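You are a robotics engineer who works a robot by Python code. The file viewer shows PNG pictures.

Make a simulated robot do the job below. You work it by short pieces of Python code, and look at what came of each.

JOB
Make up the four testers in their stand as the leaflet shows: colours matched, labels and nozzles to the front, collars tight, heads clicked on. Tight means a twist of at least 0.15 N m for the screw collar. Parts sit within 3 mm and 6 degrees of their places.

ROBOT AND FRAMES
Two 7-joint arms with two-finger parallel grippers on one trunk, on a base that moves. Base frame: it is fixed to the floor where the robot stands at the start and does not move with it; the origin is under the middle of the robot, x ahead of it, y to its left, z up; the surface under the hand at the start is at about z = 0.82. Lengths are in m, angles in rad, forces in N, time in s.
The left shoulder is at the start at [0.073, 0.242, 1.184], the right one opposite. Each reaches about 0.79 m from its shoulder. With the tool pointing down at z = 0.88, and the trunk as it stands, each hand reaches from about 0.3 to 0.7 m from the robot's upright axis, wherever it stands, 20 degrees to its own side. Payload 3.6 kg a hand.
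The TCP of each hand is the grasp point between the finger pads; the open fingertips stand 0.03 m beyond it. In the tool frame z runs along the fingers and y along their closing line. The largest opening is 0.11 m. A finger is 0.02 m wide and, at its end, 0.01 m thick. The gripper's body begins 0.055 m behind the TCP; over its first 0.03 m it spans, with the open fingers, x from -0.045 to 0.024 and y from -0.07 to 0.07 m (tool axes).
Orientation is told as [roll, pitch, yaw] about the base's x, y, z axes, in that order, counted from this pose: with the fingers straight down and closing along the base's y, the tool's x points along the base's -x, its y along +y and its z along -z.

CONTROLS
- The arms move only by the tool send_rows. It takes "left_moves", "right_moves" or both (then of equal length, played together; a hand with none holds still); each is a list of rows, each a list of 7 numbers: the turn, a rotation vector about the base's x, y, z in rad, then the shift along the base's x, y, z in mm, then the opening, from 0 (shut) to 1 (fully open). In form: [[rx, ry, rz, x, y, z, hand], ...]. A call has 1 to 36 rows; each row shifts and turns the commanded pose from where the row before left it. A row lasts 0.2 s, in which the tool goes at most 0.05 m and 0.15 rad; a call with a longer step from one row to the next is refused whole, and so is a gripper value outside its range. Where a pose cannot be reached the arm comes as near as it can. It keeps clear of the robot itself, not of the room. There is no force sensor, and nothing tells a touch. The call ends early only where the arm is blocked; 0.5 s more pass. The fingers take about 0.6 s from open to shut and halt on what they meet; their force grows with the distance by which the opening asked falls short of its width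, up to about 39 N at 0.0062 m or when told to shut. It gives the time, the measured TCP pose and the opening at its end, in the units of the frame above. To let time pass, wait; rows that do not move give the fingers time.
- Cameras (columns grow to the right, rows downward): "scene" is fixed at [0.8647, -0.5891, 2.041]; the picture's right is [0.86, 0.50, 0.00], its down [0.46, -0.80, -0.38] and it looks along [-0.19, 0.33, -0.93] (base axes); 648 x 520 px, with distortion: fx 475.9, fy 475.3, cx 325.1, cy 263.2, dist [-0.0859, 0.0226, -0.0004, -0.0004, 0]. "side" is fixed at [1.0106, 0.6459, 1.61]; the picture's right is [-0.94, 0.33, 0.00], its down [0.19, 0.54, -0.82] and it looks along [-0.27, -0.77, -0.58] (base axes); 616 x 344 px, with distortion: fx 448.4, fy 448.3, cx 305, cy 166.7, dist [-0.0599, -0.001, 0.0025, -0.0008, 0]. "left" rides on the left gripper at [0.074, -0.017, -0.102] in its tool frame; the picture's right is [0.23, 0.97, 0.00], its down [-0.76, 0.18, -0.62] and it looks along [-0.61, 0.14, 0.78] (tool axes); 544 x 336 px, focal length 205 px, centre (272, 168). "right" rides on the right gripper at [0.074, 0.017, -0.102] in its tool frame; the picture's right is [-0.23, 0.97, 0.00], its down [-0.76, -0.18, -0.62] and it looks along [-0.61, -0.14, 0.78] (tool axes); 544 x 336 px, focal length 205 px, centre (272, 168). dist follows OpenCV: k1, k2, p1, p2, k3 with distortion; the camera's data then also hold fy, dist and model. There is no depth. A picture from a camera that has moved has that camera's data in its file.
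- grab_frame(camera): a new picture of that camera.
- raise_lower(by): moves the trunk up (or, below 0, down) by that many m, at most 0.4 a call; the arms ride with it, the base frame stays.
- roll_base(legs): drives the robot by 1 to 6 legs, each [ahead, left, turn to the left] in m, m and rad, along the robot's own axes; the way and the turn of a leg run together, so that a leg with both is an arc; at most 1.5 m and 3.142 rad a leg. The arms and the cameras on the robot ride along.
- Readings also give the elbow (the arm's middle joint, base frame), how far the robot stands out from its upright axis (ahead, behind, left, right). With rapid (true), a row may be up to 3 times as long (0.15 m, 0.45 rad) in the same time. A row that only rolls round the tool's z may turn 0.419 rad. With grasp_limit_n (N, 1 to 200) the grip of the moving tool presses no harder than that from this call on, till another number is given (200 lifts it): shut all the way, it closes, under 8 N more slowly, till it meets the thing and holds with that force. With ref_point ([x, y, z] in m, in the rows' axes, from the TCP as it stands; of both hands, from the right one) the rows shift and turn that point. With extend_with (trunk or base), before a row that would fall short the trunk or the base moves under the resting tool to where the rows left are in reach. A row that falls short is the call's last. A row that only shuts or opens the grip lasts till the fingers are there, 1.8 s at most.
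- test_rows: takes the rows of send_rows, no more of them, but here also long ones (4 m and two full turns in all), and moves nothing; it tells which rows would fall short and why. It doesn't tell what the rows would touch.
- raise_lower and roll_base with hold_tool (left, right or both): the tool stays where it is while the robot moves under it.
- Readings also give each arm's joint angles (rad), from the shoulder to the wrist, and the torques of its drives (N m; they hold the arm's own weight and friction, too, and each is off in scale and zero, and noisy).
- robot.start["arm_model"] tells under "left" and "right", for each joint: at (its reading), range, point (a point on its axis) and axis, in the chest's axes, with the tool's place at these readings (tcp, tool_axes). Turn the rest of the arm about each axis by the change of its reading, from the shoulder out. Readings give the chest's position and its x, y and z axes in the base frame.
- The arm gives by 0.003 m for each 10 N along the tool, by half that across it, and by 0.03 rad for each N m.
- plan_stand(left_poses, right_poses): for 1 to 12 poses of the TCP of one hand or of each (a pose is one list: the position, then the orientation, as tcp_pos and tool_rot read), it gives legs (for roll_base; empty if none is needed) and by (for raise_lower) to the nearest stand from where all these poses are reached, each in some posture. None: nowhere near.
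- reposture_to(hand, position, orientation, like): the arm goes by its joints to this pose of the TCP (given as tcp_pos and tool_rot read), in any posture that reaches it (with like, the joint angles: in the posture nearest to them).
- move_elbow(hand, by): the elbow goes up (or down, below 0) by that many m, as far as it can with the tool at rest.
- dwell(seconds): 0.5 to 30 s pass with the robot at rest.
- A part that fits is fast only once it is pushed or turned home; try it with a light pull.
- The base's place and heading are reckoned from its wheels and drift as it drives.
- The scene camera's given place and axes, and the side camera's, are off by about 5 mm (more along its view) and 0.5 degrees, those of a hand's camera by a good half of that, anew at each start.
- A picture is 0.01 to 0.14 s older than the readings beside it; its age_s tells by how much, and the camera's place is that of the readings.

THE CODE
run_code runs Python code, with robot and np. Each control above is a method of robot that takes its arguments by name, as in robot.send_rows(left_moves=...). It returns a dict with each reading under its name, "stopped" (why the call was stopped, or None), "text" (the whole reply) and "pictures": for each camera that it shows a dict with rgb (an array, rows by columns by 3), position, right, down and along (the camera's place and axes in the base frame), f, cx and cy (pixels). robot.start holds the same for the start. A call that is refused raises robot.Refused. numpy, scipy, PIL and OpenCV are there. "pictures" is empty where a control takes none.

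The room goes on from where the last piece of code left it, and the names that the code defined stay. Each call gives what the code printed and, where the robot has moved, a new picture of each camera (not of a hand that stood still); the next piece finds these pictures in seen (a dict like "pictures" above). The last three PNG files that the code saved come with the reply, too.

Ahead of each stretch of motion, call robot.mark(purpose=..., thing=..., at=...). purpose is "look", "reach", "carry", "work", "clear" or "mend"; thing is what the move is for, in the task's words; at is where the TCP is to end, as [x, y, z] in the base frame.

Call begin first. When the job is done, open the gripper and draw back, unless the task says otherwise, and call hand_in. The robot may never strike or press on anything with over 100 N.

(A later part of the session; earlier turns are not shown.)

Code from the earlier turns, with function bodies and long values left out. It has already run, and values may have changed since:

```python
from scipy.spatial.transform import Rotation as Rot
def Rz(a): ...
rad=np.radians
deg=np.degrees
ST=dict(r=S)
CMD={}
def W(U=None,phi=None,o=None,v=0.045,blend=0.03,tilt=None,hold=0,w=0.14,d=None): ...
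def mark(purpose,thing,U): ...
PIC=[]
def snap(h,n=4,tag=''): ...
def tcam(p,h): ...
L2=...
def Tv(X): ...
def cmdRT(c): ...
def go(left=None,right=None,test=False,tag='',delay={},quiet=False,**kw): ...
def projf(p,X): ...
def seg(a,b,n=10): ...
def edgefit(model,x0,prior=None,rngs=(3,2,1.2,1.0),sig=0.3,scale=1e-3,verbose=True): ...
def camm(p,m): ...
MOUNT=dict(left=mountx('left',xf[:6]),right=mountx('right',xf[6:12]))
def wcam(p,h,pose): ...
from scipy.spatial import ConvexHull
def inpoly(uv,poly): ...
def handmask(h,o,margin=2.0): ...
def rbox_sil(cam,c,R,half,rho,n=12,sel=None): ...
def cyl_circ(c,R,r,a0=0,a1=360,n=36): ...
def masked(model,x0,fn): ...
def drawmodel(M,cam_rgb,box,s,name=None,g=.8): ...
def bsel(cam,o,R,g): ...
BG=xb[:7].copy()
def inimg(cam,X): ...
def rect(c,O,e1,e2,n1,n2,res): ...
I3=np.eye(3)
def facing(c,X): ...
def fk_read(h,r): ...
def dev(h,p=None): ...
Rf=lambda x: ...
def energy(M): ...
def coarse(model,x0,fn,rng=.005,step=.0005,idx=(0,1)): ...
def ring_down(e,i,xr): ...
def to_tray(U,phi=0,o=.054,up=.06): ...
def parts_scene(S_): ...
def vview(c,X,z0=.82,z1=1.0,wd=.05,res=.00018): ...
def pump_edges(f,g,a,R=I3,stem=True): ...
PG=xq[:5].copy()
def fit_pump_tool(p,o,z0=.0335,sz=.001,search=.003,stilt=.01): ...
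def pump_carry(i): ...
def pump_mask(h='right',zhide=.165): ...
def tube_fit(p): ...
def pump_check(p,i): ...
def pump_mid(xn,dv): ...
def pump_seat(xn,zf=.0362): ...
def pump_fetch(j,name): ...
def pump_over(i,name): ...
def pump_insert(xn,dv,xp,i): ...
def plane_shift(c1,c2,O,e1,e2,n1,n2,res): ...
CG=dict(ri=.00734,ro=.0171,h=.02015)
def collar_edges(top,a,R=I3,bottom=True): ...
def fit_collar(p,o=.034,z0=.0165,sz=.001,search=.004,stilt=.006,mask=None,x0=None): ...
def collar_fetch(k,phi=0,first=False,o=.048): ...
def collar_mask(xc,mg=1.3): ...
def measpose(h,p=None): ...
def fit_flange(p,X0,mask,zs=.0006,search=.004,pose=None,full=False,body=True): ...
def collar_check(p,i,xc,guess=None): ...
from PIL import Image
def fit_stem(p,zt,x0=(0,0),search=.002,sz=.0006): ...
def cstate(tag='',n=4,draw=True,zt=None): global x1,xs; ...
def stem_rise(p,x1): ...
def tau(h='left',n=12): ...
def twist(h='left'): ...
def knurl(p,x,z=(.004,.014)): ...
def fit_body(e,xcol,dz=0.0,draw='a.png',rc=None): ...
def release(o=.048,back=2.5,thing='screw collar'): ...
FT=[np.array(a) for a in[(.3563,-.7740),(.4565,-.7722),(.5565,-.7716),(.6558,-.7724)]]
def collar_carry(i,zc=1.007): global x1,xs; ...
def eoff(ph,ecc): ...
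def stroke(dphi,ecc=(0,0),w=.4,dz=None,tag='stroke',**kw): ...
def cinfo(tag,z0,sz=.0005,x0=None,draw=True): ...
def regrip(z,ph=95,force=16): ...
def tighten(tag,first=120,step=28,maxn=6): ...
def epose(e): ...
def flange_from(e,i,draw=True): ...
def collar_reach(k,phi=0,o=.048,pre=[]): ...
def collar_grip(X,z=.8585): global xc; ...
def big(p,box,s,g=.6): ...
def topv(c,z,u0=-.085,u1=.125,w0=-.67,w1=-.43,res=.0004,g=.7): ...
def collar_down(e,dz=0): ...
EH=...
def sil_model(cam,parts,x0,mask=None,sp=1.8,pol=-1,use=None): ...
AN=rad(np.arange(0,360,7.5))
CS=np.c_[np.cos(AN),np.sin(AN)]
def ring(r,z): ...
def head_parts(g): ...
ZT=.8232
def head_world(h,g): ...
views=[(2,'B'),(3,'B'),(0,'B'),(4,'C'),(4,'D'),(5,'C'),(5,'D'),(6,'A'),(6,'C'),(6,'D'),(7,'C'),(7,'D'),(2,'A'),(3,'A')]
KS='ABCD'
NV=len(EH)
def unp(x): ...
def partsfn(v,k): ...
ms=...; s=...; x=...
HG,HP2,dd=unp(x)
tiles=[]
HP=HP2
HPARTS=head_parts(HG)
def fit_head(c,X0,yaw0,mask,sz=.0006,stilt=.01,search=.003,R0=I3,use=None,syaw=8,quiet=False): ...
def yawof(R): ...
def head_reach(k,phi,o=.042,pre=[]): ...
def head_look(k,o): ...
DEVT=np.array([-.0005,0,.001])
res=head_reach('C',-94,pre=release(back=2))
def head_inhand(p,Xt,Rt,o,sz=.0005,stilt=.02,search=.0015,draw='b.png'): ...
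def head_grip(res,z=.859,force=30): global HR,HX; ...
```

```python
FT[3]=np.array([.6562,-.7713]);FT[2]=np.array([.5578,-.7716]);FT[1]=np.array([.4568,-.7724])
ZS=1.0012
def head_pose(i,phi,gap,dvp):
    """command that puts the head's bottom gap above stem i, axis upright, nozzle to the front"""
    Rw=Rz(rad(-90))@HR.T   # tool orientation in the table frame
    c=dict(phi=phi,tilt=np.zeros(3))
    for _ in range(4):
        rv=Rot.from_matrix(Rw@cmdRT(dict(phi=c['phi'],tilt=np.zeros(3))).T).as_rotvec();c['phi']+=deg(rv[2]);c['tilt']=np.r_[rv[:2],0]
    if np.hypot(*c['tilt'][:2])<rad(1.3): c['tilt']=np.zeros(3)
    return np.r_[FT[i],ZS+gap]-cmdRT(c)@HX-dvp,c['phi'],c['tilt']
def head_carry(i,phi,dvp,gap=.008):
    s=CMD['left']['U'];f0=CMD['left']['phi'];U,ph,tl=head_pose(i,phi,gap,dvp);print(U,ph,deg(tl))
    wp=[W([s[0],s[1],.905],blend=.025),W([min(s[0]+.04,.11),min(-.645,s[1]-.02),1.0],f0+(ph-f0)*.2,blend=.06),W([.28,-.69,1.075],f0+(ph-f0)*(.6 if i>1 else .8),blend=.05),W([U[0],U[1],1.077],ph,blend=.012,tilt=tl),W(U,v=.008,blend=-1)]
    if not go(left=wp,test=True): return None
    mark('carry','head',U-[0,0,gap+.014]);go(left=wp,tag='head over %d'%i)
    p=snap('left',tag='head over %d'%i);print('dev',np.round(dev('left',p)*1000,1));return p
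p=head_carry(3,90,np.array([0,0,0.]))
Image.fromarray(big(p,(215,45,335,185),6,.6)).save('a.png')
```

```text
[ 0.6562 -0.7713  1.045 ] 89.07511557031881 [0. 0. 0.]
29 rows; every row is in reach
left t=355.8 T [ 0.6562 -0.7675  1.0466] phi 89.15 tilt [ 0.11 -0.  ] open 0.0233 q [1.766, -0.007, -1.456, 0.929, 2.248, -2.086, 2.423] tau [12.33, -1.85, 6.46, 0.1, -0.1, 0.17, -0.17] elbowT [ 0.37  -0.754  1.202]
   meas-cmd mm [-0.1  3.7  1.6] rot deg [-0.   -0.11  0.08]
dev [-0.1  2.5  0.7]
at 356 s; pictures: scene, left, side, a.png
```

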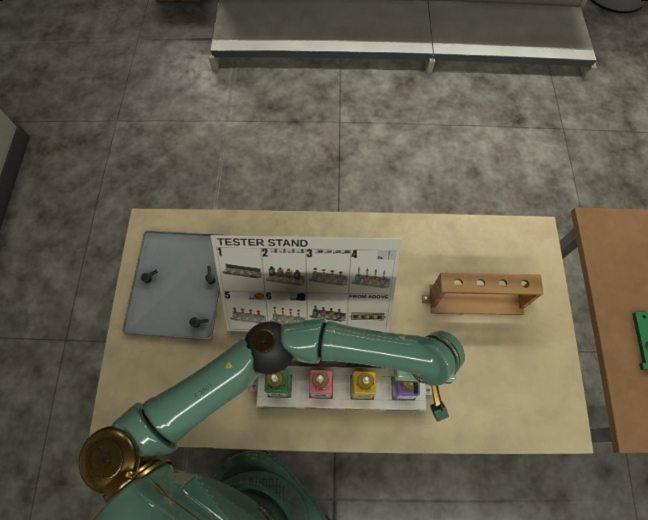

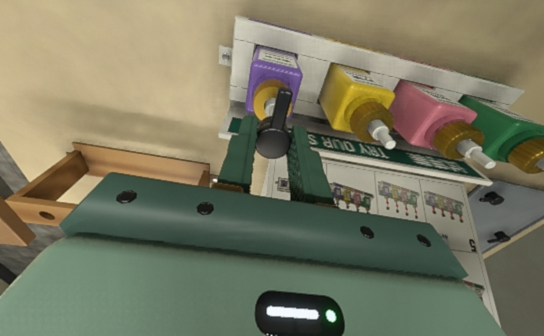

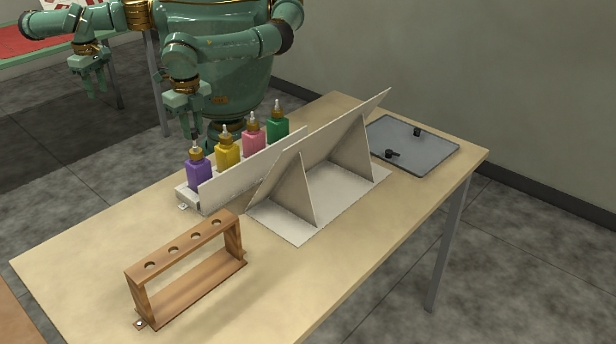

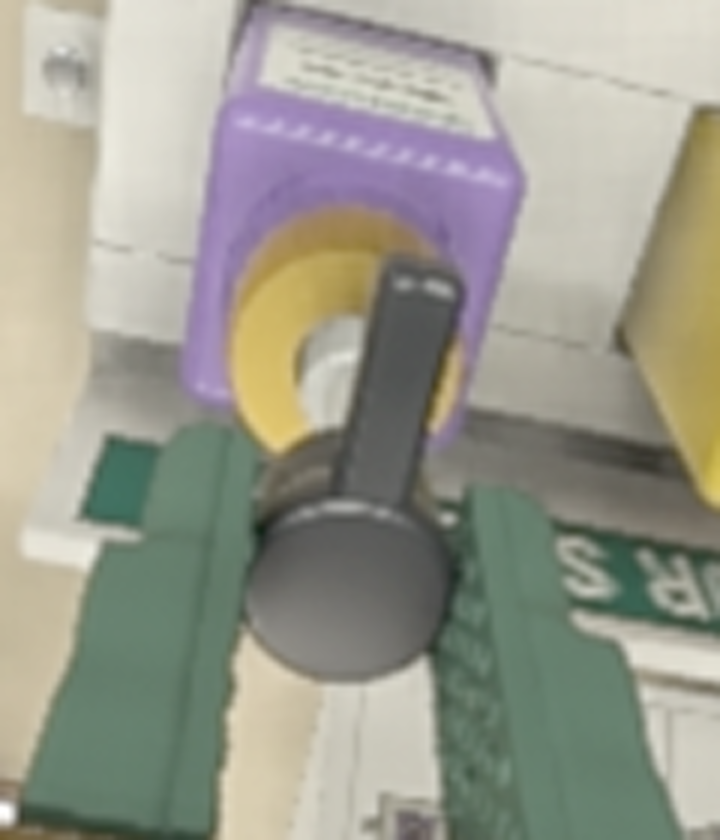

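```python
ZC=.9692
def head_mask(X,R,mg=1.2):
    c=camm(L2,MOUNT['left']);qs=[]
    for P in HPARTS:
        uv=projf(c,P@R.T+X);qs.append(uv[ConvexHull(uv).vertices])
    return lambda uv:np.all([inpoly(uv,q)<-mg for q in qs],0)
def fit_tester(c,X0,mask,sz=.0005,search=.004,stem=False,body=True,quiet=False,poff=(0,0),sp=.0004):
    """x: collar top centre, pump offset(2), bottle yaw"""
    a=facing(c,X0);Hb=BG[4]+.0055;sel=bsel(c,X0-[0,0,Hb],I3,BG);n=np.array([-np.sin(rad(a)),np.cos(rad(a)),0]);hb=PG[2]-.003;hs=PG[4]-.003
    def model(x):
        t=x[:3];q=t+[x[3],x[4],0]
        E=[cyl_circ(t,I3,CG['ro'],a-178,a+178,56),cyl_circ(t-[0,0,CG['h']],I3,CG['ro'],a-55,a+55,13),
           cyl_circ(q+[0,0,hb],I3,PG[1],a-170,a+170,22),seg(q+n*PG[1]+[0,0,.002],q+n*PG[1]+[0,0,hb-.001],4),seg(q-n*PG[1]+[0,0,.002],q-n*PG[1]+[0,0,hb-.001],4),
           seg(q+n*PG[3]+[0,0,hb+.008],q+n*PG[3]+[0,0,hs-.001],6),seg(q-n*PG[3]+[0,0,hb+.008],q-n*PG[3]+[0,0,hs-.001],6),cyl_circ(q+[0,0,hs],I3,PG[3]*.97,a+90,a+270,9)]
        if body: E+=rbox_sil(c,t-[0,0,Hb-BG[2]/2],Rz(x[5]*30),[BG[0]/2,BG[1]/2,BG[2]/2],BG[3],sel=sel,n=14)
        return [(c,e) for e in E]
    def hull(P): uv=projf(c,P);return uv[ConvexHull(uv).vertices]
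    def mk(x):
        t=x[:3];hcol=hull(np.vstack([ring(CG['ro'],0),ring(CG['ro'],-CG['h'])])+t);hbd=hull(np.vstack([ring(PG[1],0),ring(PG[1],hb)])+t);hst=hull(np.vstack([ring(PG[3],hb),ring(PG[3],hs)])+t)
        def fn(i,cam,X):
            uv=projf(cam,X);k=mask(uv)&inimg(cam,X)
            if i==0: k&=(inpoly(uv,hbd)<-1.2)&(inpoly(uv,hst)<-1.2)
            if i==2: k&=(inpoly(uv,hst)<-1.2)&(np.abs((np.linspace(-170,170,22)))>75)
            if i in(5,6): k&=inpoly(uv,hbd)<-1
            if i>=8: k&=(X[:,2]>.91)&(inpoly(uv,hcol)<-2)&(inpoly(uv,hst)<-2)
            return k
        return fn
    x=np.r_[X0,poff,0]
    if search: x=coarse(model,x,mk(x),search)
    for rg in[(1.5,),(1.2,1)]:
        m=masked(model,x,mk(x));x,s=edgefit(m,x,lambda y:np.r_[(y[2]-X0[2])/sz,(y[3:5]-poff)/sp,y[5]*30/.03],rngs=rg,verbose=(len(rg)>1 and not quiet))
    if not quiet: print('collar',np.round(x[:3],4),'pump off',np.round(x[3:5]*1000,2),'yaw %.1f'%deg(x[5]*30),'sd',np.round(s[:5]*1000,2),'%.1f'%deg(s[5]*30))
    return x,m(x)
def head_check(i,poff=(0,0),search=.004,sp=.0004):
    global HX,HR
    e=PIC[-1];p=e['p'];t,R=epose(e);o=ST['r']['left_opening']
    X,Rh,M1=head_inhand(p,HX,HR,o,sz=.0003,stilt=.01,search=0,draw=None)
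    hm_=handmask('left',o+.0015,1.2);km=head_mask(X,Rh)
    x,M2=fit_tester(wcam(p,'left',(t,R)),np.r_[FT[i],ZC],lambda uv:hm_(uv)&km(uv),search=search,poff=np.array(poff),sp=sp)
    drawmodel(M1+M2,p['rgb'],(215,40,335,180),7,'a.png',g=.65)
    hb=t+R@X;st=x[:3]+[x[3],x[4],PG[4]-.003]
    print('dev',np.round((t-CMD['left']['U'])*1000,1),'stem top - head bottom mm',np.round((st-hb)*1000,2),'nozzle yaw %.1f'%yawof(R@Rh),'head tilt',np.round(deg((R@Rh)[:2,2]),1))
    return st-hb,st,t-CMD['left']['U'],X,Rh
res=head_check(3)
c=wcam(PIC[-1]['p'],'left',epose(PIC[-1]));ims=[]
for j in(2,1):
    x,M=fit_tester(c,np.r_[FT[j],ZC],handmask('left',.025));uv=projf(c,x[None,:3])[0].astype(int);ims.append(drawmodel(M,c['rgb'],(uv[0]-60,uv[1]-60,uv[0]+50,uv[1]+50),6,None,g=.7))
Image.fromarray(np.hstack(ims)).save('b.png')
```

```text
pts 73 / 78 rms px 0.20
head at [-0.09  0.13 36.28] yaw -0.1 tilt [-0.8  0.1] sd [0.17 0.1  0.19] [0.2 0.4 0.3]
pts 78 / 78 rms px 0.22
collar [ 0.6567 -0.7706  0.97  ] pump off [-0.55 -0.01] yaw 0.6 sd [0.05 0.11 0.31 0.14 0.33] 0.3
dev [-0.1  2.5  0.7] stem top - head bottom mm [ 0.05 -2.   -7.21] nozzle yaw -90.0 head tilt [-0.1 -0.1]
pts 93 / 114 rms px 0.29
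collar [ 0.5582 -0.7713  0.9706] pump off [-0.54 -0.66] yaw 0.2 sd [0.21 0.14 0.33 0.15 0.12] 0.5
pts 105 / 113 rms px 0.27
collar [ 0.4583 -0.7717  0.9698] pump off [ 0.3  -0.24] yaw 0.8 sd [0.39 0.13 0.34 0.2  0.1 ] 0.5
at 356 s; pictures: a.png, b.png
```

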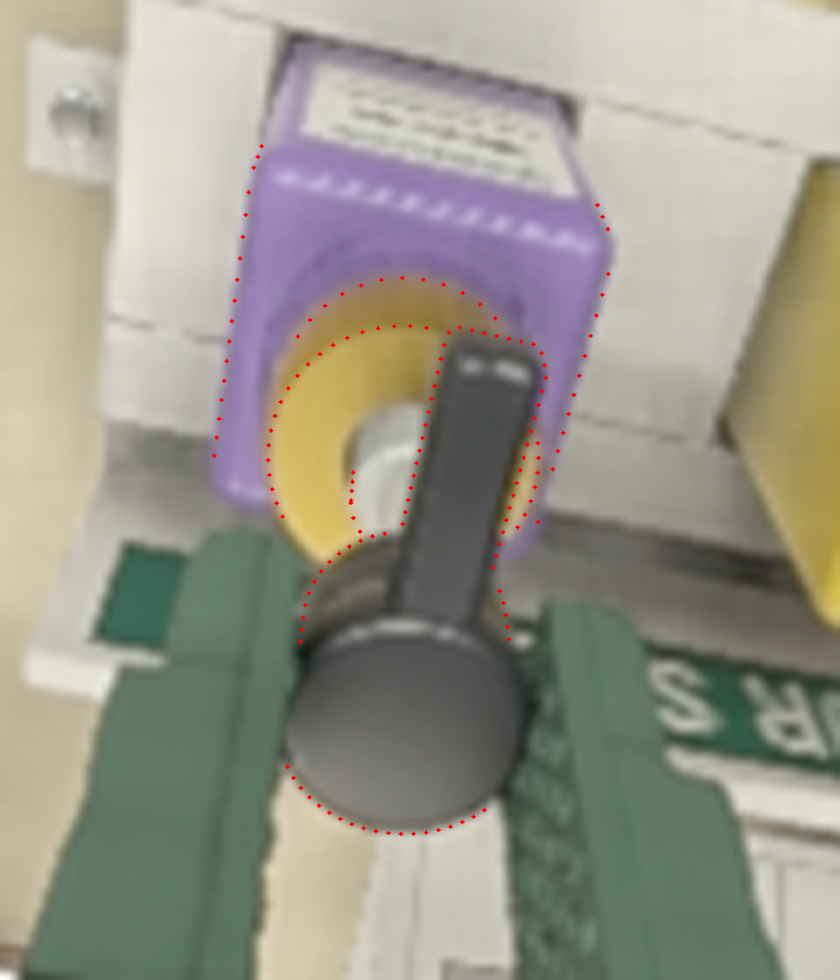

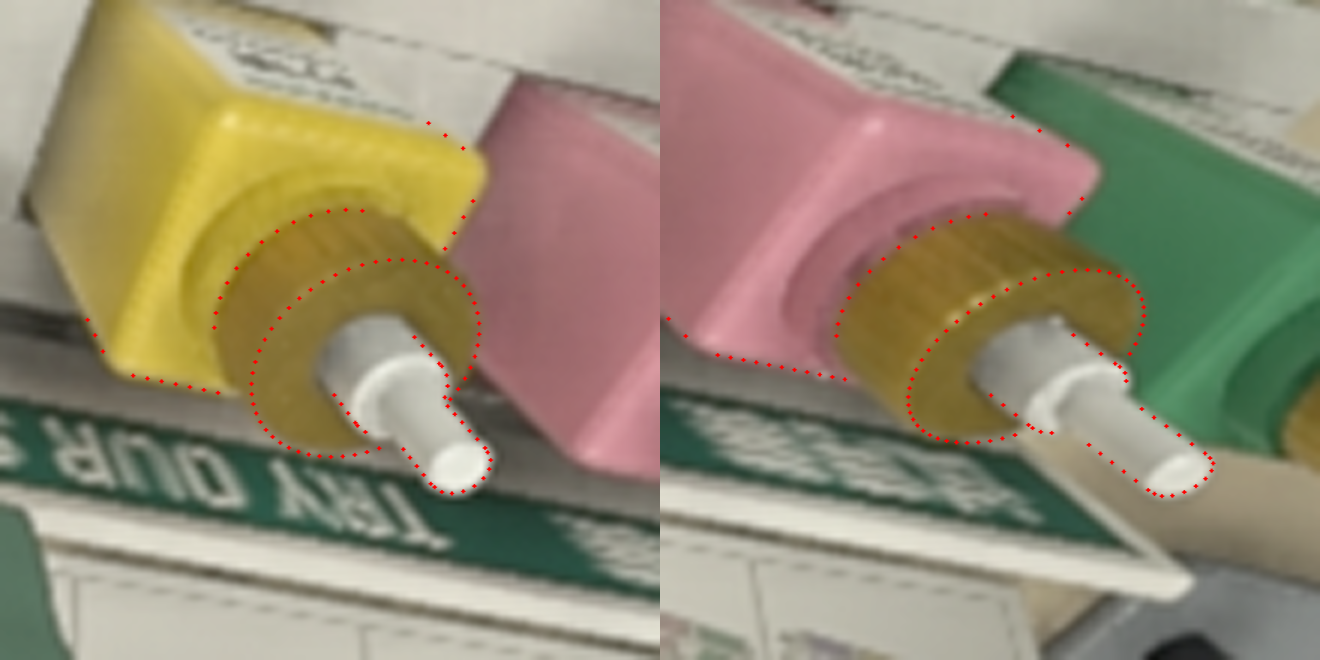

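```python
POFF={3:(-.00055,.0004),2:(-.0002,-.0005),1:(.0001,-.0003),0:(0,0)}
HX=(HX+res[3])/2
U=np.array([.6563,-.7708,1.0398]);mark('carry','head',U-[0,0,.016])
go(left=[W(U,v=.003,hold=1)],tag='head near 3')
p=snap('left',tag='head near 3');res=head_check(3,POFF[3],search=.002,sp=.0002)
```

```text
left t=357.0 T [ 0.657  -0.7699  1.0392] phi 89.15 tilt [0. 0.] open 0.0233 q [1.756, -0.009, -1.457, 0.93, 2.234, -2.073, 2.417] tau [11.76, -1.35, 6.26, 0.3, -0.17, 0.25, -0.08] elbowT [ 0.37  -0.753  1.197]
   meas-cmd mm [ 0.7  0.9 -0.6] rot deg [0.   0.   0.08]
pts 73 / 78 rms px 0.17
head at [-0.41 -0.04 36.54] yaw -0.5 tilt [-0.4 -0.5] sd [0.15 0.09 0.18] [0.2 0.4 0.3]
pts 72 / 73 rms px 0.25
collar [ 0.6567 -0.7713  0.9698] pump off [-0.77  0.37] yaw 0.5 sd [0.06 0.12 0.32 0.15 0.2 ] 0.3
dev [ 0.4  0.8 -0.2] stem top - head bottom mm [-0.85 -1.27 -1.17] nozzle yaw -90.4 head tilt [-0.3 -0.6]
at 357 s; pictures: scene, left, side, a.png
```

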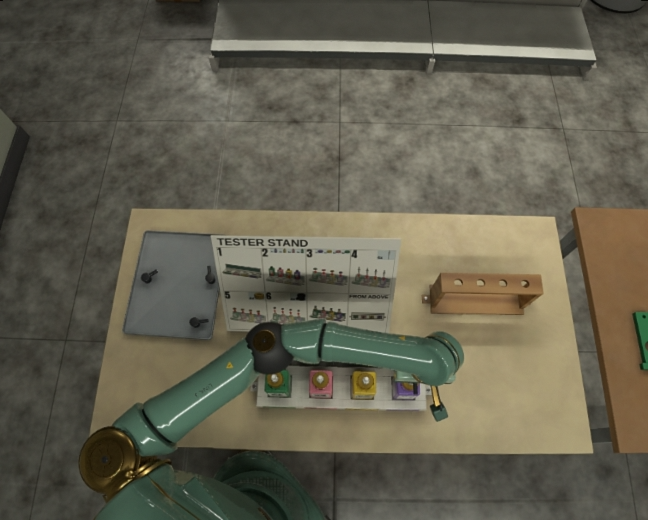

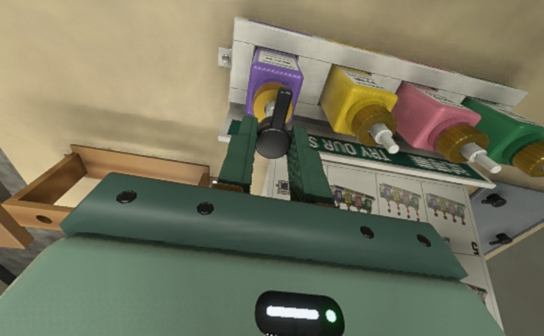

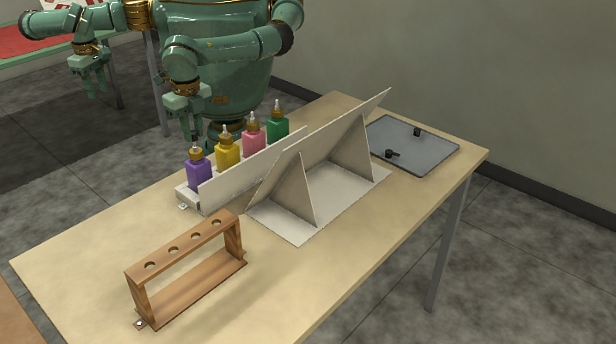

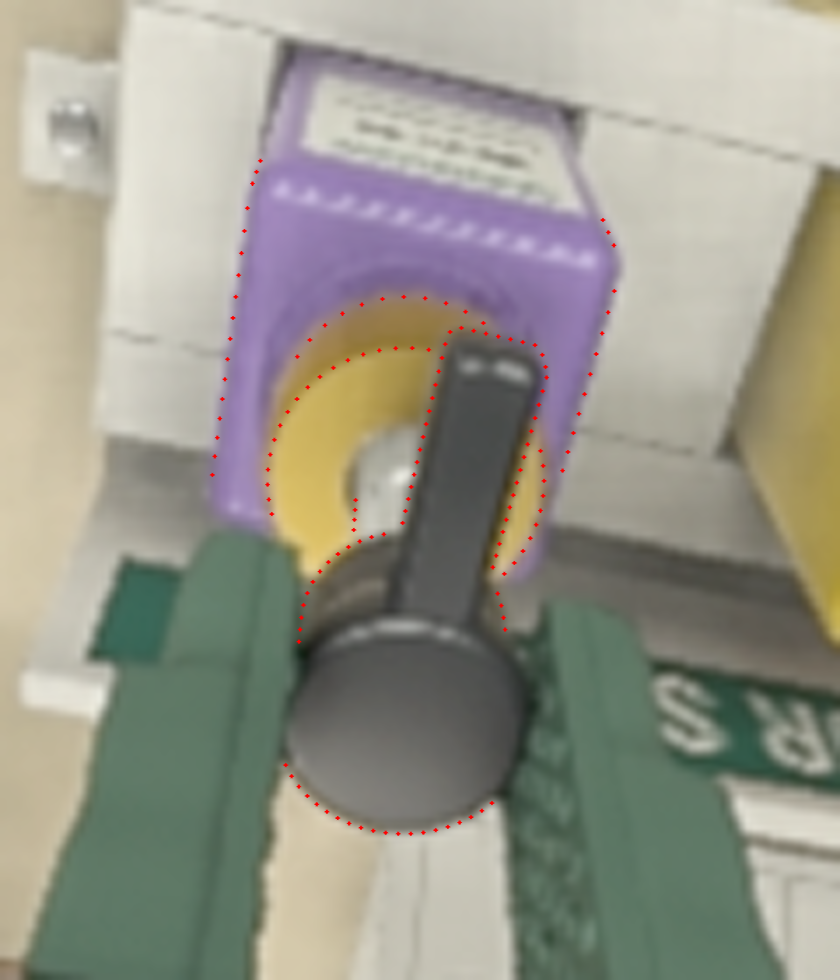

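```python
U=CMD['left']['U']+[-.0007,-.001,0]
go(left=[W(U-[0,0,.0005],v=.002,hold=1),W(U-[0,0,.009],v=.003,blend=-1)],tag='head on 3')
p=snap('left',tag='head on 3');res=head_check(3,POFF[3],search=.002,sp=.0002)
```

```text
left t=358.8 T [ 0.6537 -0.7722  1.0329] phi 89.15 tilt [ 0.23 -0.12] open 0.0233 q [1.742, 0.002, -1.461, 0.955, 2.218, -2.056, 2.419] tau [9.78, -0.73, 4.72, 0.25, -0.11, 0.16, -0.09] elbowT [ 0.368 -0.75   1.194]
   meas-cmd mm [-1.9 -0.4  2.1] rot deg [-0.12 -0.23  0.08]
pts 74 / 77 rms px 0.18
head at [-0.33  0.17 36.5 ] yaw -0.3 tilt [-0.8 -0.3] sd [0.15 0.08 0.19] [0.2 0.4 0.3]
pts 64 / 64 rms px 0.20
collar [ 0.6552 -0.7713  0.9698] pump off [-0.55  0.4 ] yaw 0.3 sd [0.05 0.11 0.31 0.2  0.2 ] 0.3
dev [-1.3  0.4  1.8] stem top - head bottom mm [0.43 0.22 5.85] nozzle yaw -90.2 head tilt [-0.2 -0.4]
at 359 s; pictures: scene, left, side, a.png
```

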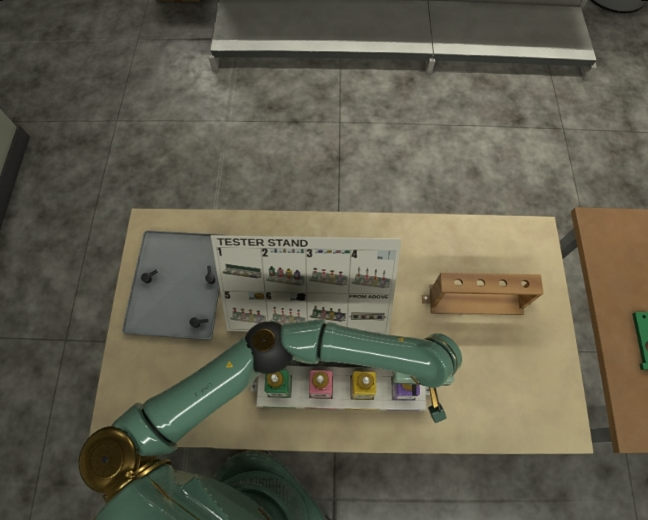

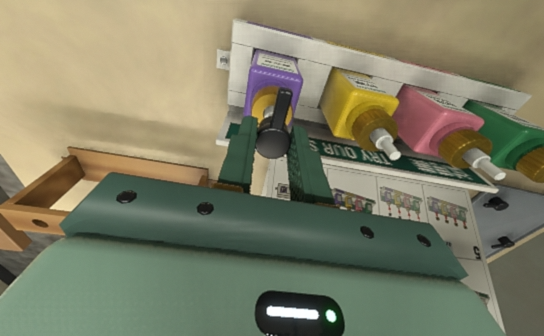

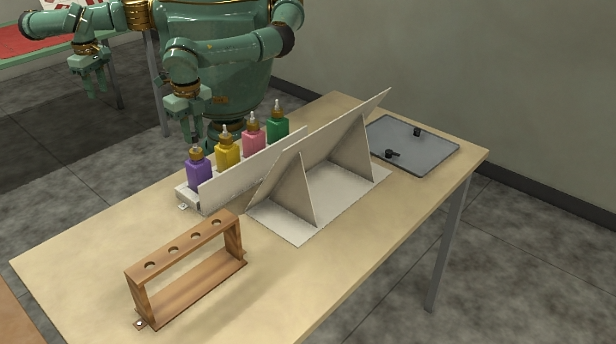

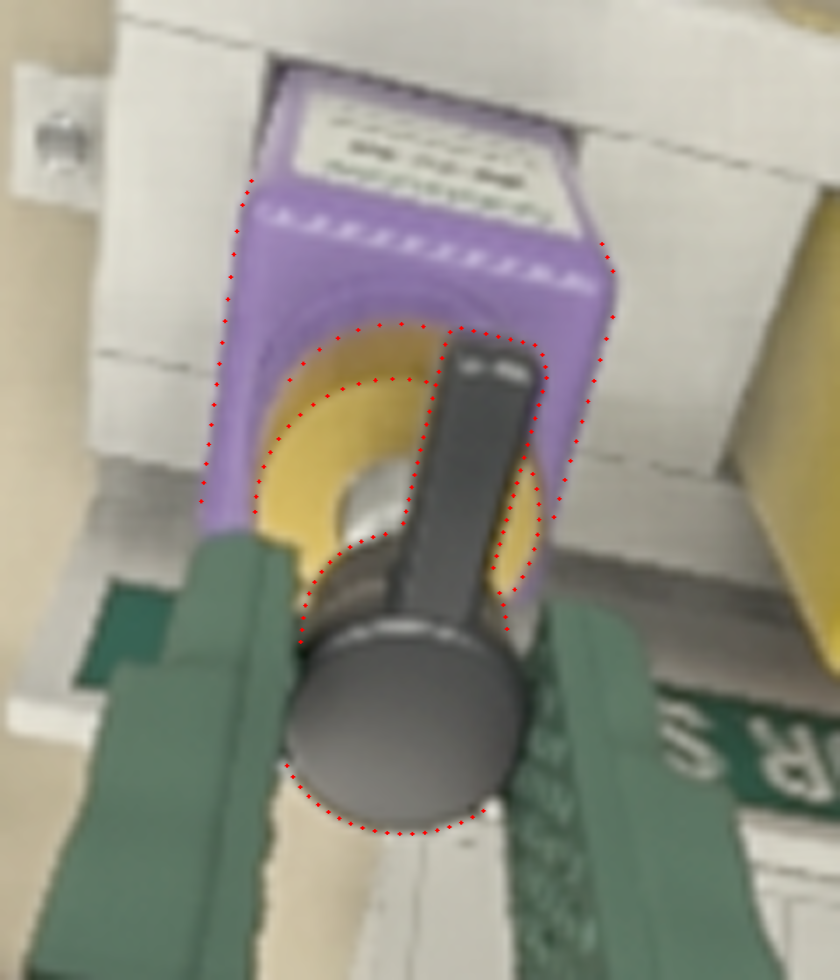

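```python
U=CMD['left']['U']+[.0005,.0002,-.004];mark('work','head',U)
go(left=[W(U,v=.002,hold=1)],tag='head press 3')
p=snap('left',tag='head press 3');res=head_check(3,POFF[3],search=.002,sp=.0002)
```

```text
left t=359.9 T [ 0.655  -0.7709  1.03  ] phi 89.04 tilt [ 0.23 -0.12] open 0.0233 q [1.737, -0.005, -1.459, 0.941, 2.211, -2.053, 2.409] tau [7.92, -1.5, 3.19, -0.38, -0.32, 0.19, -0.09] elbowT [ 0.367 -0.752  1.193]
   meas-cmd mm [-1.1  0.7  3.2] rot deg [-0.12 -0.23 -0.04]
pts 74 / 77 rms px 0.17
head at [-0.37  0.17 36.56] yaw -0.3 tilt [-0.8 -0.3] sd [0.16 0.08 0.19] [0.2 0.4 0.3]
pts 62 / 62 rms px 0.19
collar [ 0.656  -0.7712  0.9695] pump off [-0.55  0.4 ] yaw 0.4 sd [0.05 0.12 0.3  0.2  0.2 ] 0.3
dev [-0.7  0.3  3.4] stem top - head bottom mm [0.18 0.08 8.  ] nozzle yaw -90.3 head tilt [-0.1 -0.4]
at 360 s; pictures: scene, side, a.png
```

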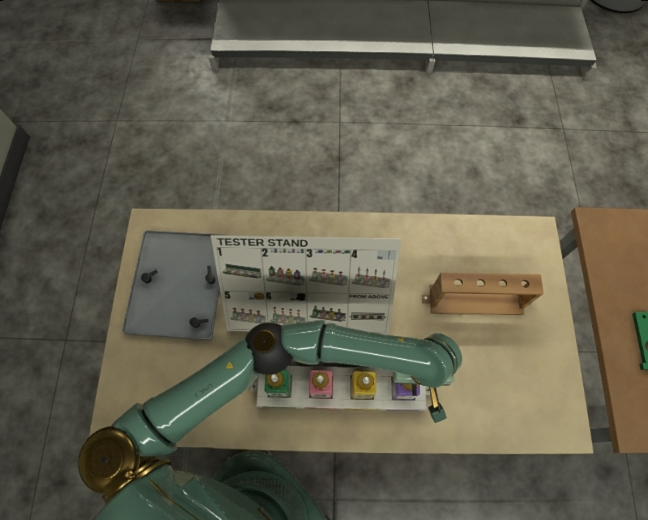

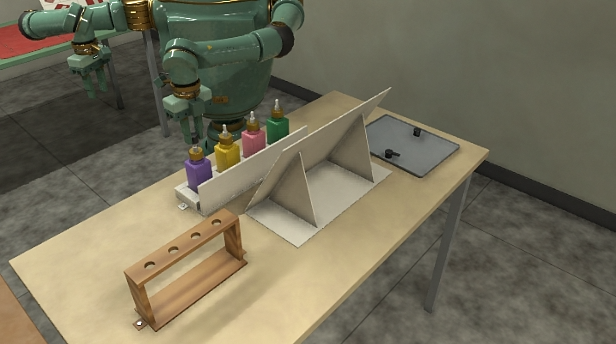

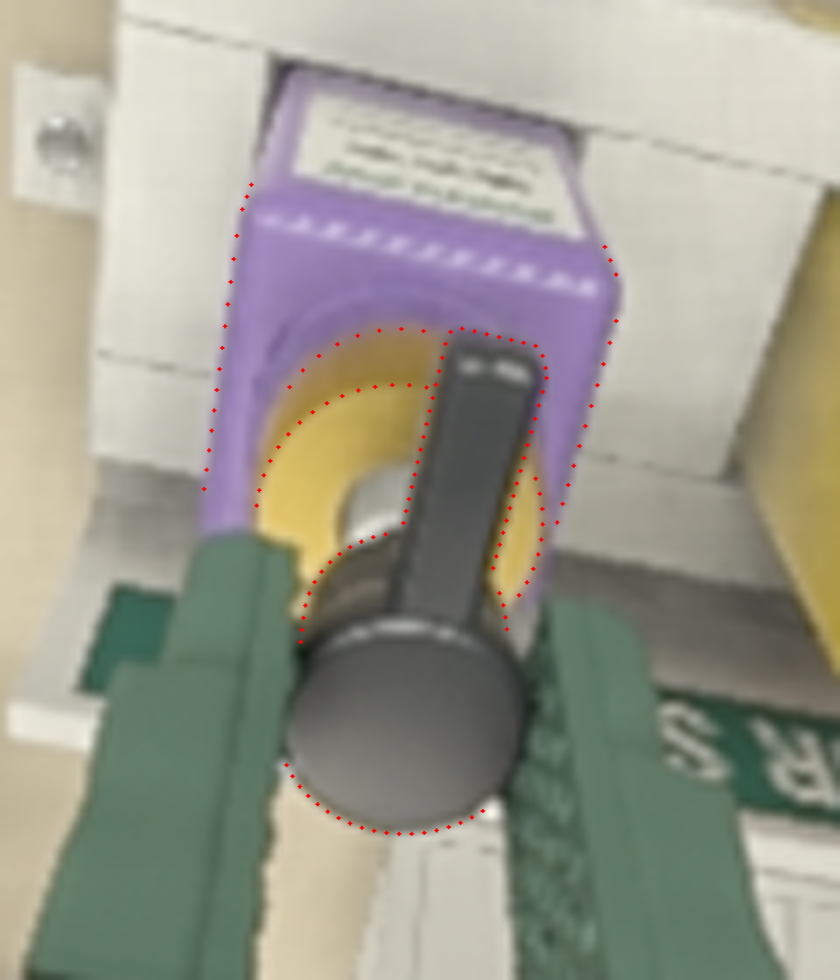

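```python
U=CMD['left']['U']+[0,0,-.004]
go(left=[W(U,v=.002,hold=1)],tag='head press 3b')
p=snap('left',tag='head press 3b');res=head_check(3,POFF[3],search=.002,sp=.0002)
```

```text
left t=361.0 T [ 0.6553 -0.7712  1.0265] phi 89.04 tilt [ 0.23 -0.  ] open 0.0233 q [1.731, 0.0, -1.461, 0.953, 2.203, -2.046, 2.41] tau [8.31, -0.82, 3.56, -0.23, -0.22, 0.12, -0.09] elbowT [ 0.369 -0.752  1.191]
   meas-cmd mm [-0.8  0.4  3.7] rot deg [-0.   -0.23 -0.04]
pts 75 / 77 rms px 0.18
head at [-0.39  0.14 36.58] yaw -0.4 tilt [-0.8 -0.3] sd [0.15 0.08 0.19] [0.2 0.4 0.3]
pts 61 / 61 rms px 0.23
collar [ 0.6567 -0.7716  0.9699] pump off [-0.55  0.4 ] yaw 0.4 sd [0.05 0.12 0.3  0.2  0.2 ] 0.3
dev [-0.2 -0.3  4.1] stem top - head bottom mm [ 0.27  0.23 11.71] nozzle yaw -90.4 head tilt [-0.1 -0.5]
at 361 s; pictures: scene, left, side, a.png
```

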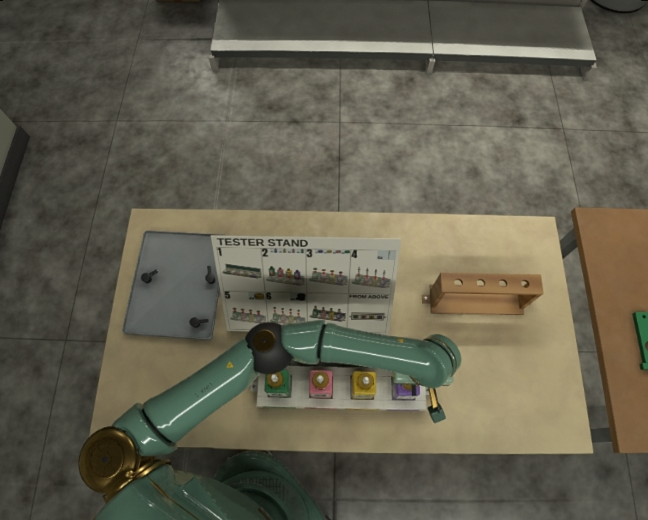

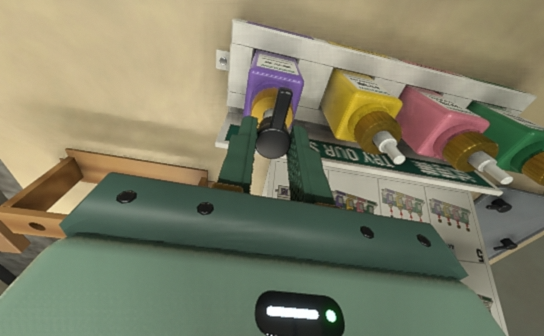

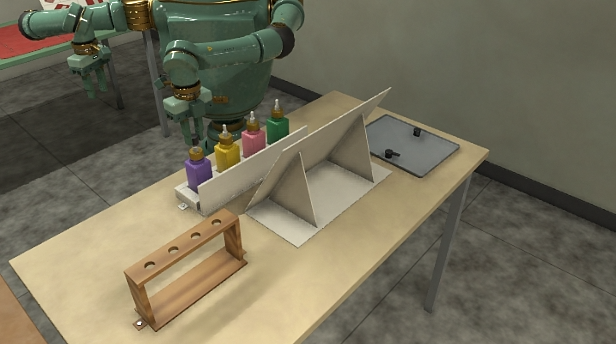

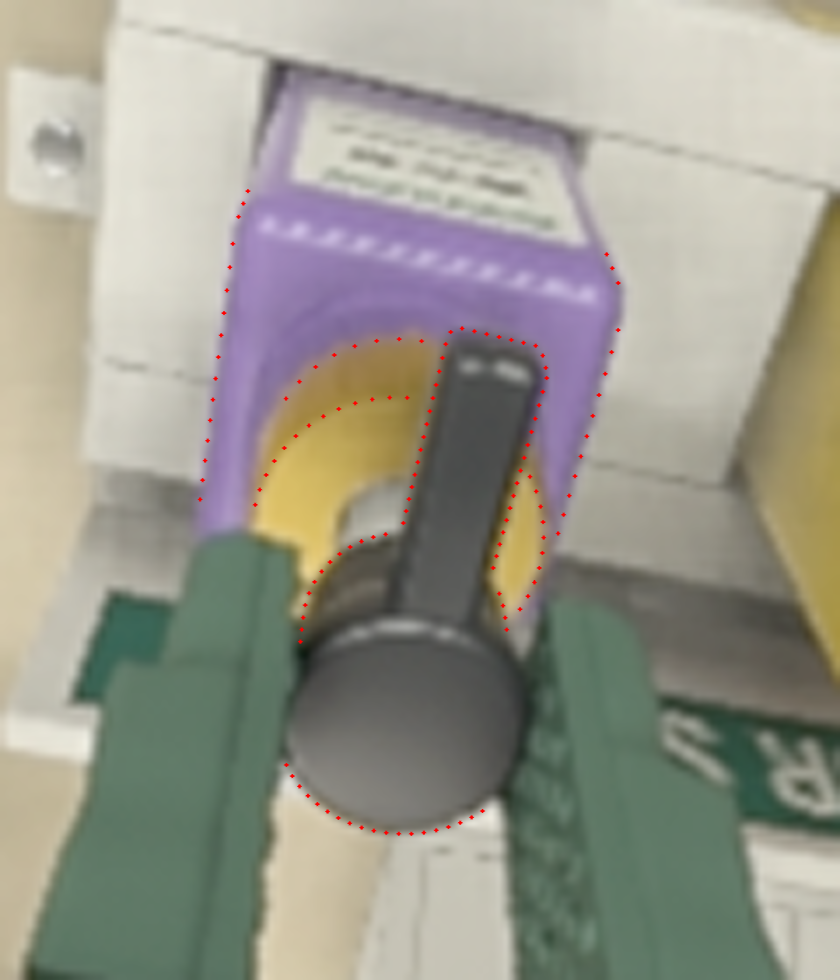

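```python
U=CMD['left']['U']+[0,0,-.003]
go(left=[W(U,v=.002,hold=1)],tag='head press 3c')
p=snap('left',tag='head press 3c');res=head_check(3,POFF[3],search=.002,sp=.0002)
```

```text
left t=361.9 T [ 0.6555 -0.7714  1.0263] phi 89.15 tilt [0.23 0.11] open 0.0233 q [1.73, -0.003, -1.461, 0.948, 2.199, -2.044, 2.409] tau [6.94, -1.79, 2.33, -0.03, -0.17, 0.32, -0.12] elbowT [ 0.368 -0.755  1.192]
   meas-cmd mm [-0.6  0.2  6.5] rot deg [ 0.11 -0.23  0.08]
pts 75 / 77 rms px 0.18
head at [-0.34  0.13 36.54] yaw -0.4 tilt [-0.8 -0.2] sd [0.15 0.08 0.18] [0.2 0.4 0.3]
pts 61 / 61 rms px 0.20
collar [ 0.6569 -0.7717  0.9699] pump off [-0.55  0.4 ] yaw 0.4 sd [0.05 0.12 0.3  0.2  0.2 ] 0.3
dev [ 0.1 -0.4  6.9] stem top - head bottom mm [ 0.15  0.24 11.87] nozzle yaw -90.3 head tilt [-0.1 -0.5]
at 362 s; pictures: scene, side, a.png
```

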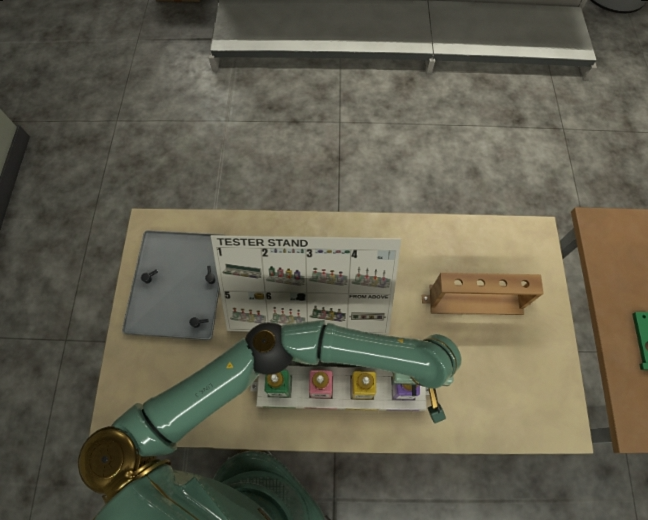

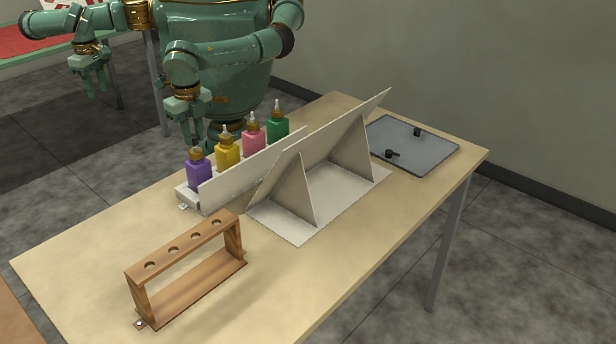

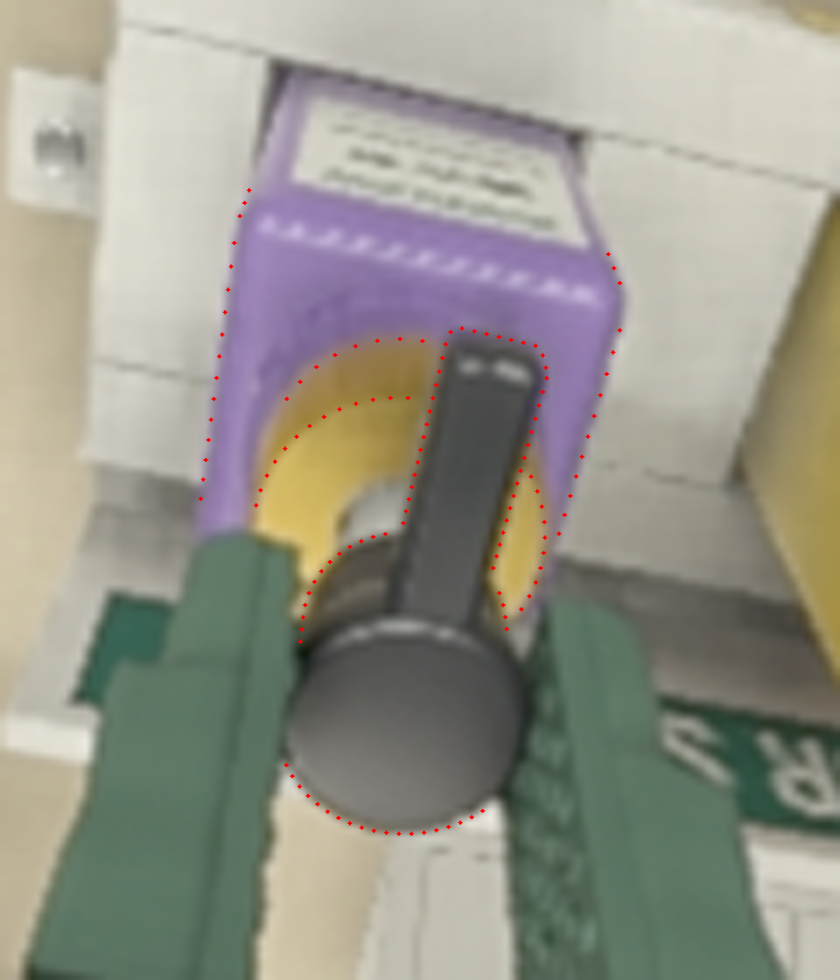

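```python
e1=np.array([1,0,0.]);up=np.array([0,.149,.264]);up/=np.linalg.norm(up);O0=np.array([.2116,-.632,.82])
cands=[]
Pc=O0+e1*.265+up*.07
for n,e in enumerate(PIC):
    if e['h']!='left' or e['stand']!=PIC[-1]['stand']: continue
    try: c=wcam(e['p'],'left',epose(e))
    except Exception as ex: continue
    d=Pc-c['position']
    if d@c['along']<.05: continue
    Q=np.array([Pc+a*e1*.045+b*up*.04 for a in(-1,1) for b in(-1,1)]);uv=projf(c,Q)
    if (uv[:,0]>0).all() and (uv[:,0]<544).all() and (uv[:,1]>0).all() and handmask('left',.035,0)(uv).all():
        cands.append((ConvexHull(uv).volume,n,e['tag'],c))
cands.sort(key=lambda t:-t[0]);print([(round(a),n,t) for a,n,t,c in cands[:8]])
ims=[rect(c,Pc-e1*.06+up*.055,e1,-up,600,500,.0002) for a,n,t,c in cands[:4]]
ims=[(255*(im/255.)**.7).astype(np.uint8) for im in ims]
Image.fromarray(np.vstack([np.hstack(ims[:2]),np.hstack(ims[2:4])])).save('a.png')
```

```text
[(7230, 92, 'screw0 e1'), (4965, 116, 'screw3 b'), (4383, 83, 'screw0 a'), (4061, 87, 'screw0 d0')]
at 362 s; pictures: a.png
```

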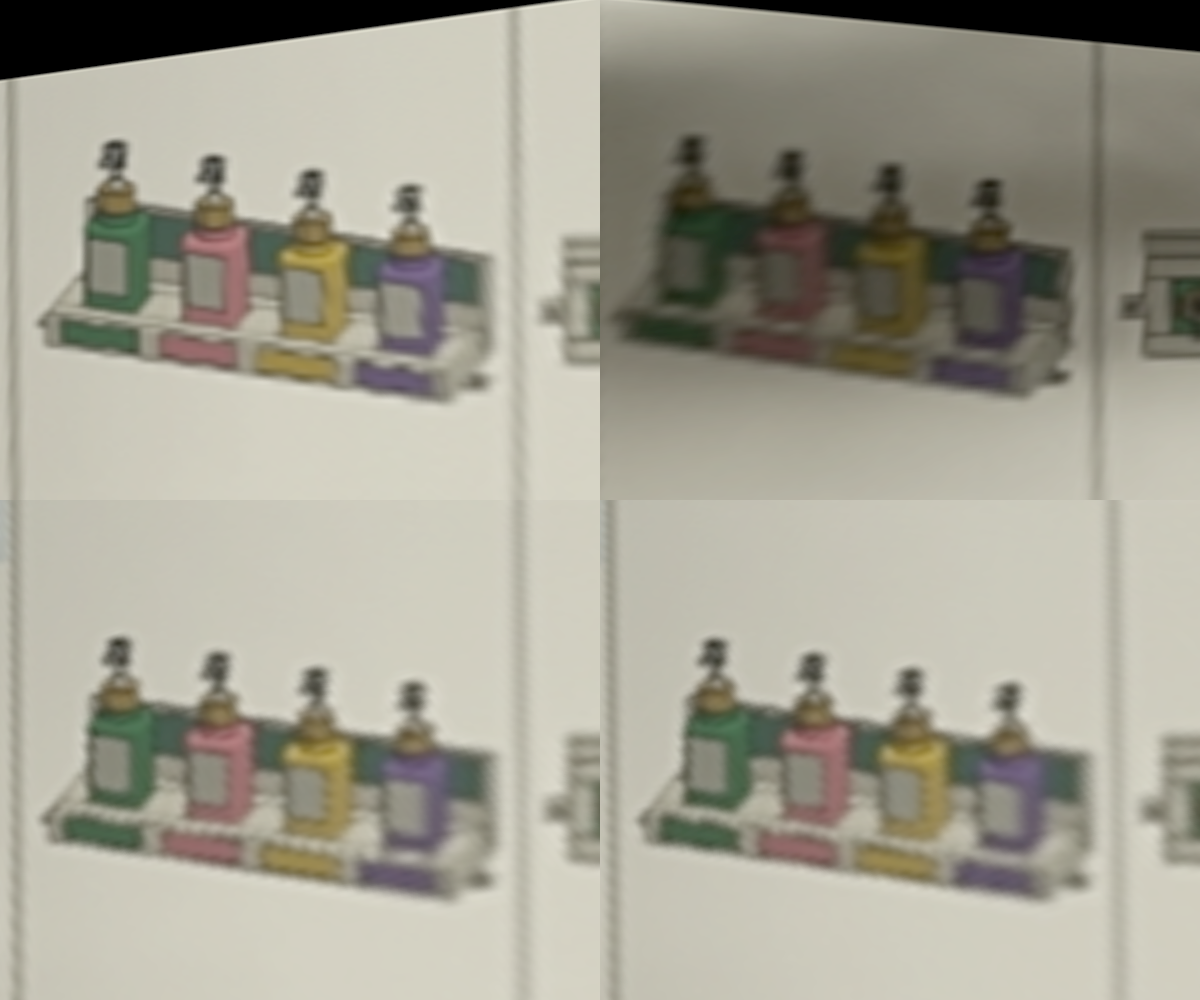

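```python
def jac(h,r):
    q=np.array(r[h+'_joint angles'],float);p0=fk_read(h,r)[0];J=[]
    for i in range(7):
        r2=dict(r);q2=q.copy();q2[i]+=1e-4;r2[h+'_joint angles']=list(q2);J.append(Tv((fk_read(h,r2)[0]-p0)/1e-4))
    return np.array(J)
def force(r,r0,h='left'):
    J=jac(h,r);dt=np.array(r[h+'_joint torques'])-np.array(r0[h+'_joint torques']);sg=np.array([.45,.45,.45,.35,.08,.08,.05])
    return np.linalg.lstsq(J/sg[:,None],dt/sg,rcond=None)[0]
print(np.round(jac('left',ST['r']),3))
for e in PIC[-5:]: print(e['tag'],np.round(force(e['r'],PIC[-5]['r']),1),np.round(force(e['r'],PIC[-6]['r']),1),np.round((epose(e)[0]-e['cmd']['U'])*1000,1))
```

```text
[[ 0.111  0.11   0.504]
 [-0.178  0.53   0.003]
 [ 0.112 -0.118  0.245]
 [-0.007 -0.273  0.018]
 [-0.032 -0.187 -0.001]
 [ 0.108 -0.124  0.   ]
 [-0.    -0.    -0.   ]]
head near 3 [0. 0. 0.] [ 0.8  0.3 -1.3] [ 0.4  0.8 -0.2]
head on 3 [-1.2  0.  -4.1] [-0.4  0.3 -5.3] [-1.3  0.4  1.8]
head press 3 [ 0.5  0.8 -8.8] [  1.2   1.1 -10. ] [-0.7  0.3  3.4]
head press 3b [-0.8  0.6 -7.5] [ 0.   0.8 -8.8] [-0.2 -0.3  4.1]
head press 3c [  0.6   0.  -11. ] [  1.4   0.3 -12.3] [ 0.1 -0.4  6.9]
at 362 s; pictures: none, as the robot has not moved
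```

```python
R0f=PIC[-5]['r']
U=CMD['left']['U']+[0,0,-.007]
go(left=[W(U,v=.003,hold=1)],tag='head press 3d',grasp_limit_n=38)
p=snap('left',tag='head press 3d');res=head_check(3,POFF[3],search=.002,sp=.0002);print(np.round(force(ST['r'],R0f),1))
```

```text
left t=363.0 T [ 0.6549 -0.772   1.0257] phi 89.04 tilt [0.35 0.28] open 0.0228 q [1.728, -0.003, -1.461, 0.946, 2.194, -2.04, 2.405] tau [0.1, -1.34, -2.78, 0.25, 0.08, 0.21, -0.09] elbowT [ 0.366 -0.752  1.19 ]
   meas-cmd mm [-1.2 -0.4 12.9] rot deg [ 0.28 -0.35 -0.04]
pts 71 / 73 rms px 0.17
head at [-0.38  0.06 36.56] yaw -0.5 tilt [-0.7 -0.3] sd [0.15 0.09 0.19] [0.2 0.4 0.3]
pts 61 / 61 rms px 0.21
collar [ 0.6558 -0.7717  0.9698] pump off [-0.55  0.4 ] yaw 0.4 sd [0.05 0.12 0.3  0.2  0.2 ] 0.3
dev [-1.2 -0.4 13.4] stem top - head bottom mm [ 0.2   0.19 12.31] nozzle yaw -90.5 head tilt [-0.4 -0.7]
[ -1.7  -0.7 -25.2]
at 363 s; pictures: scene, side, a.png
```

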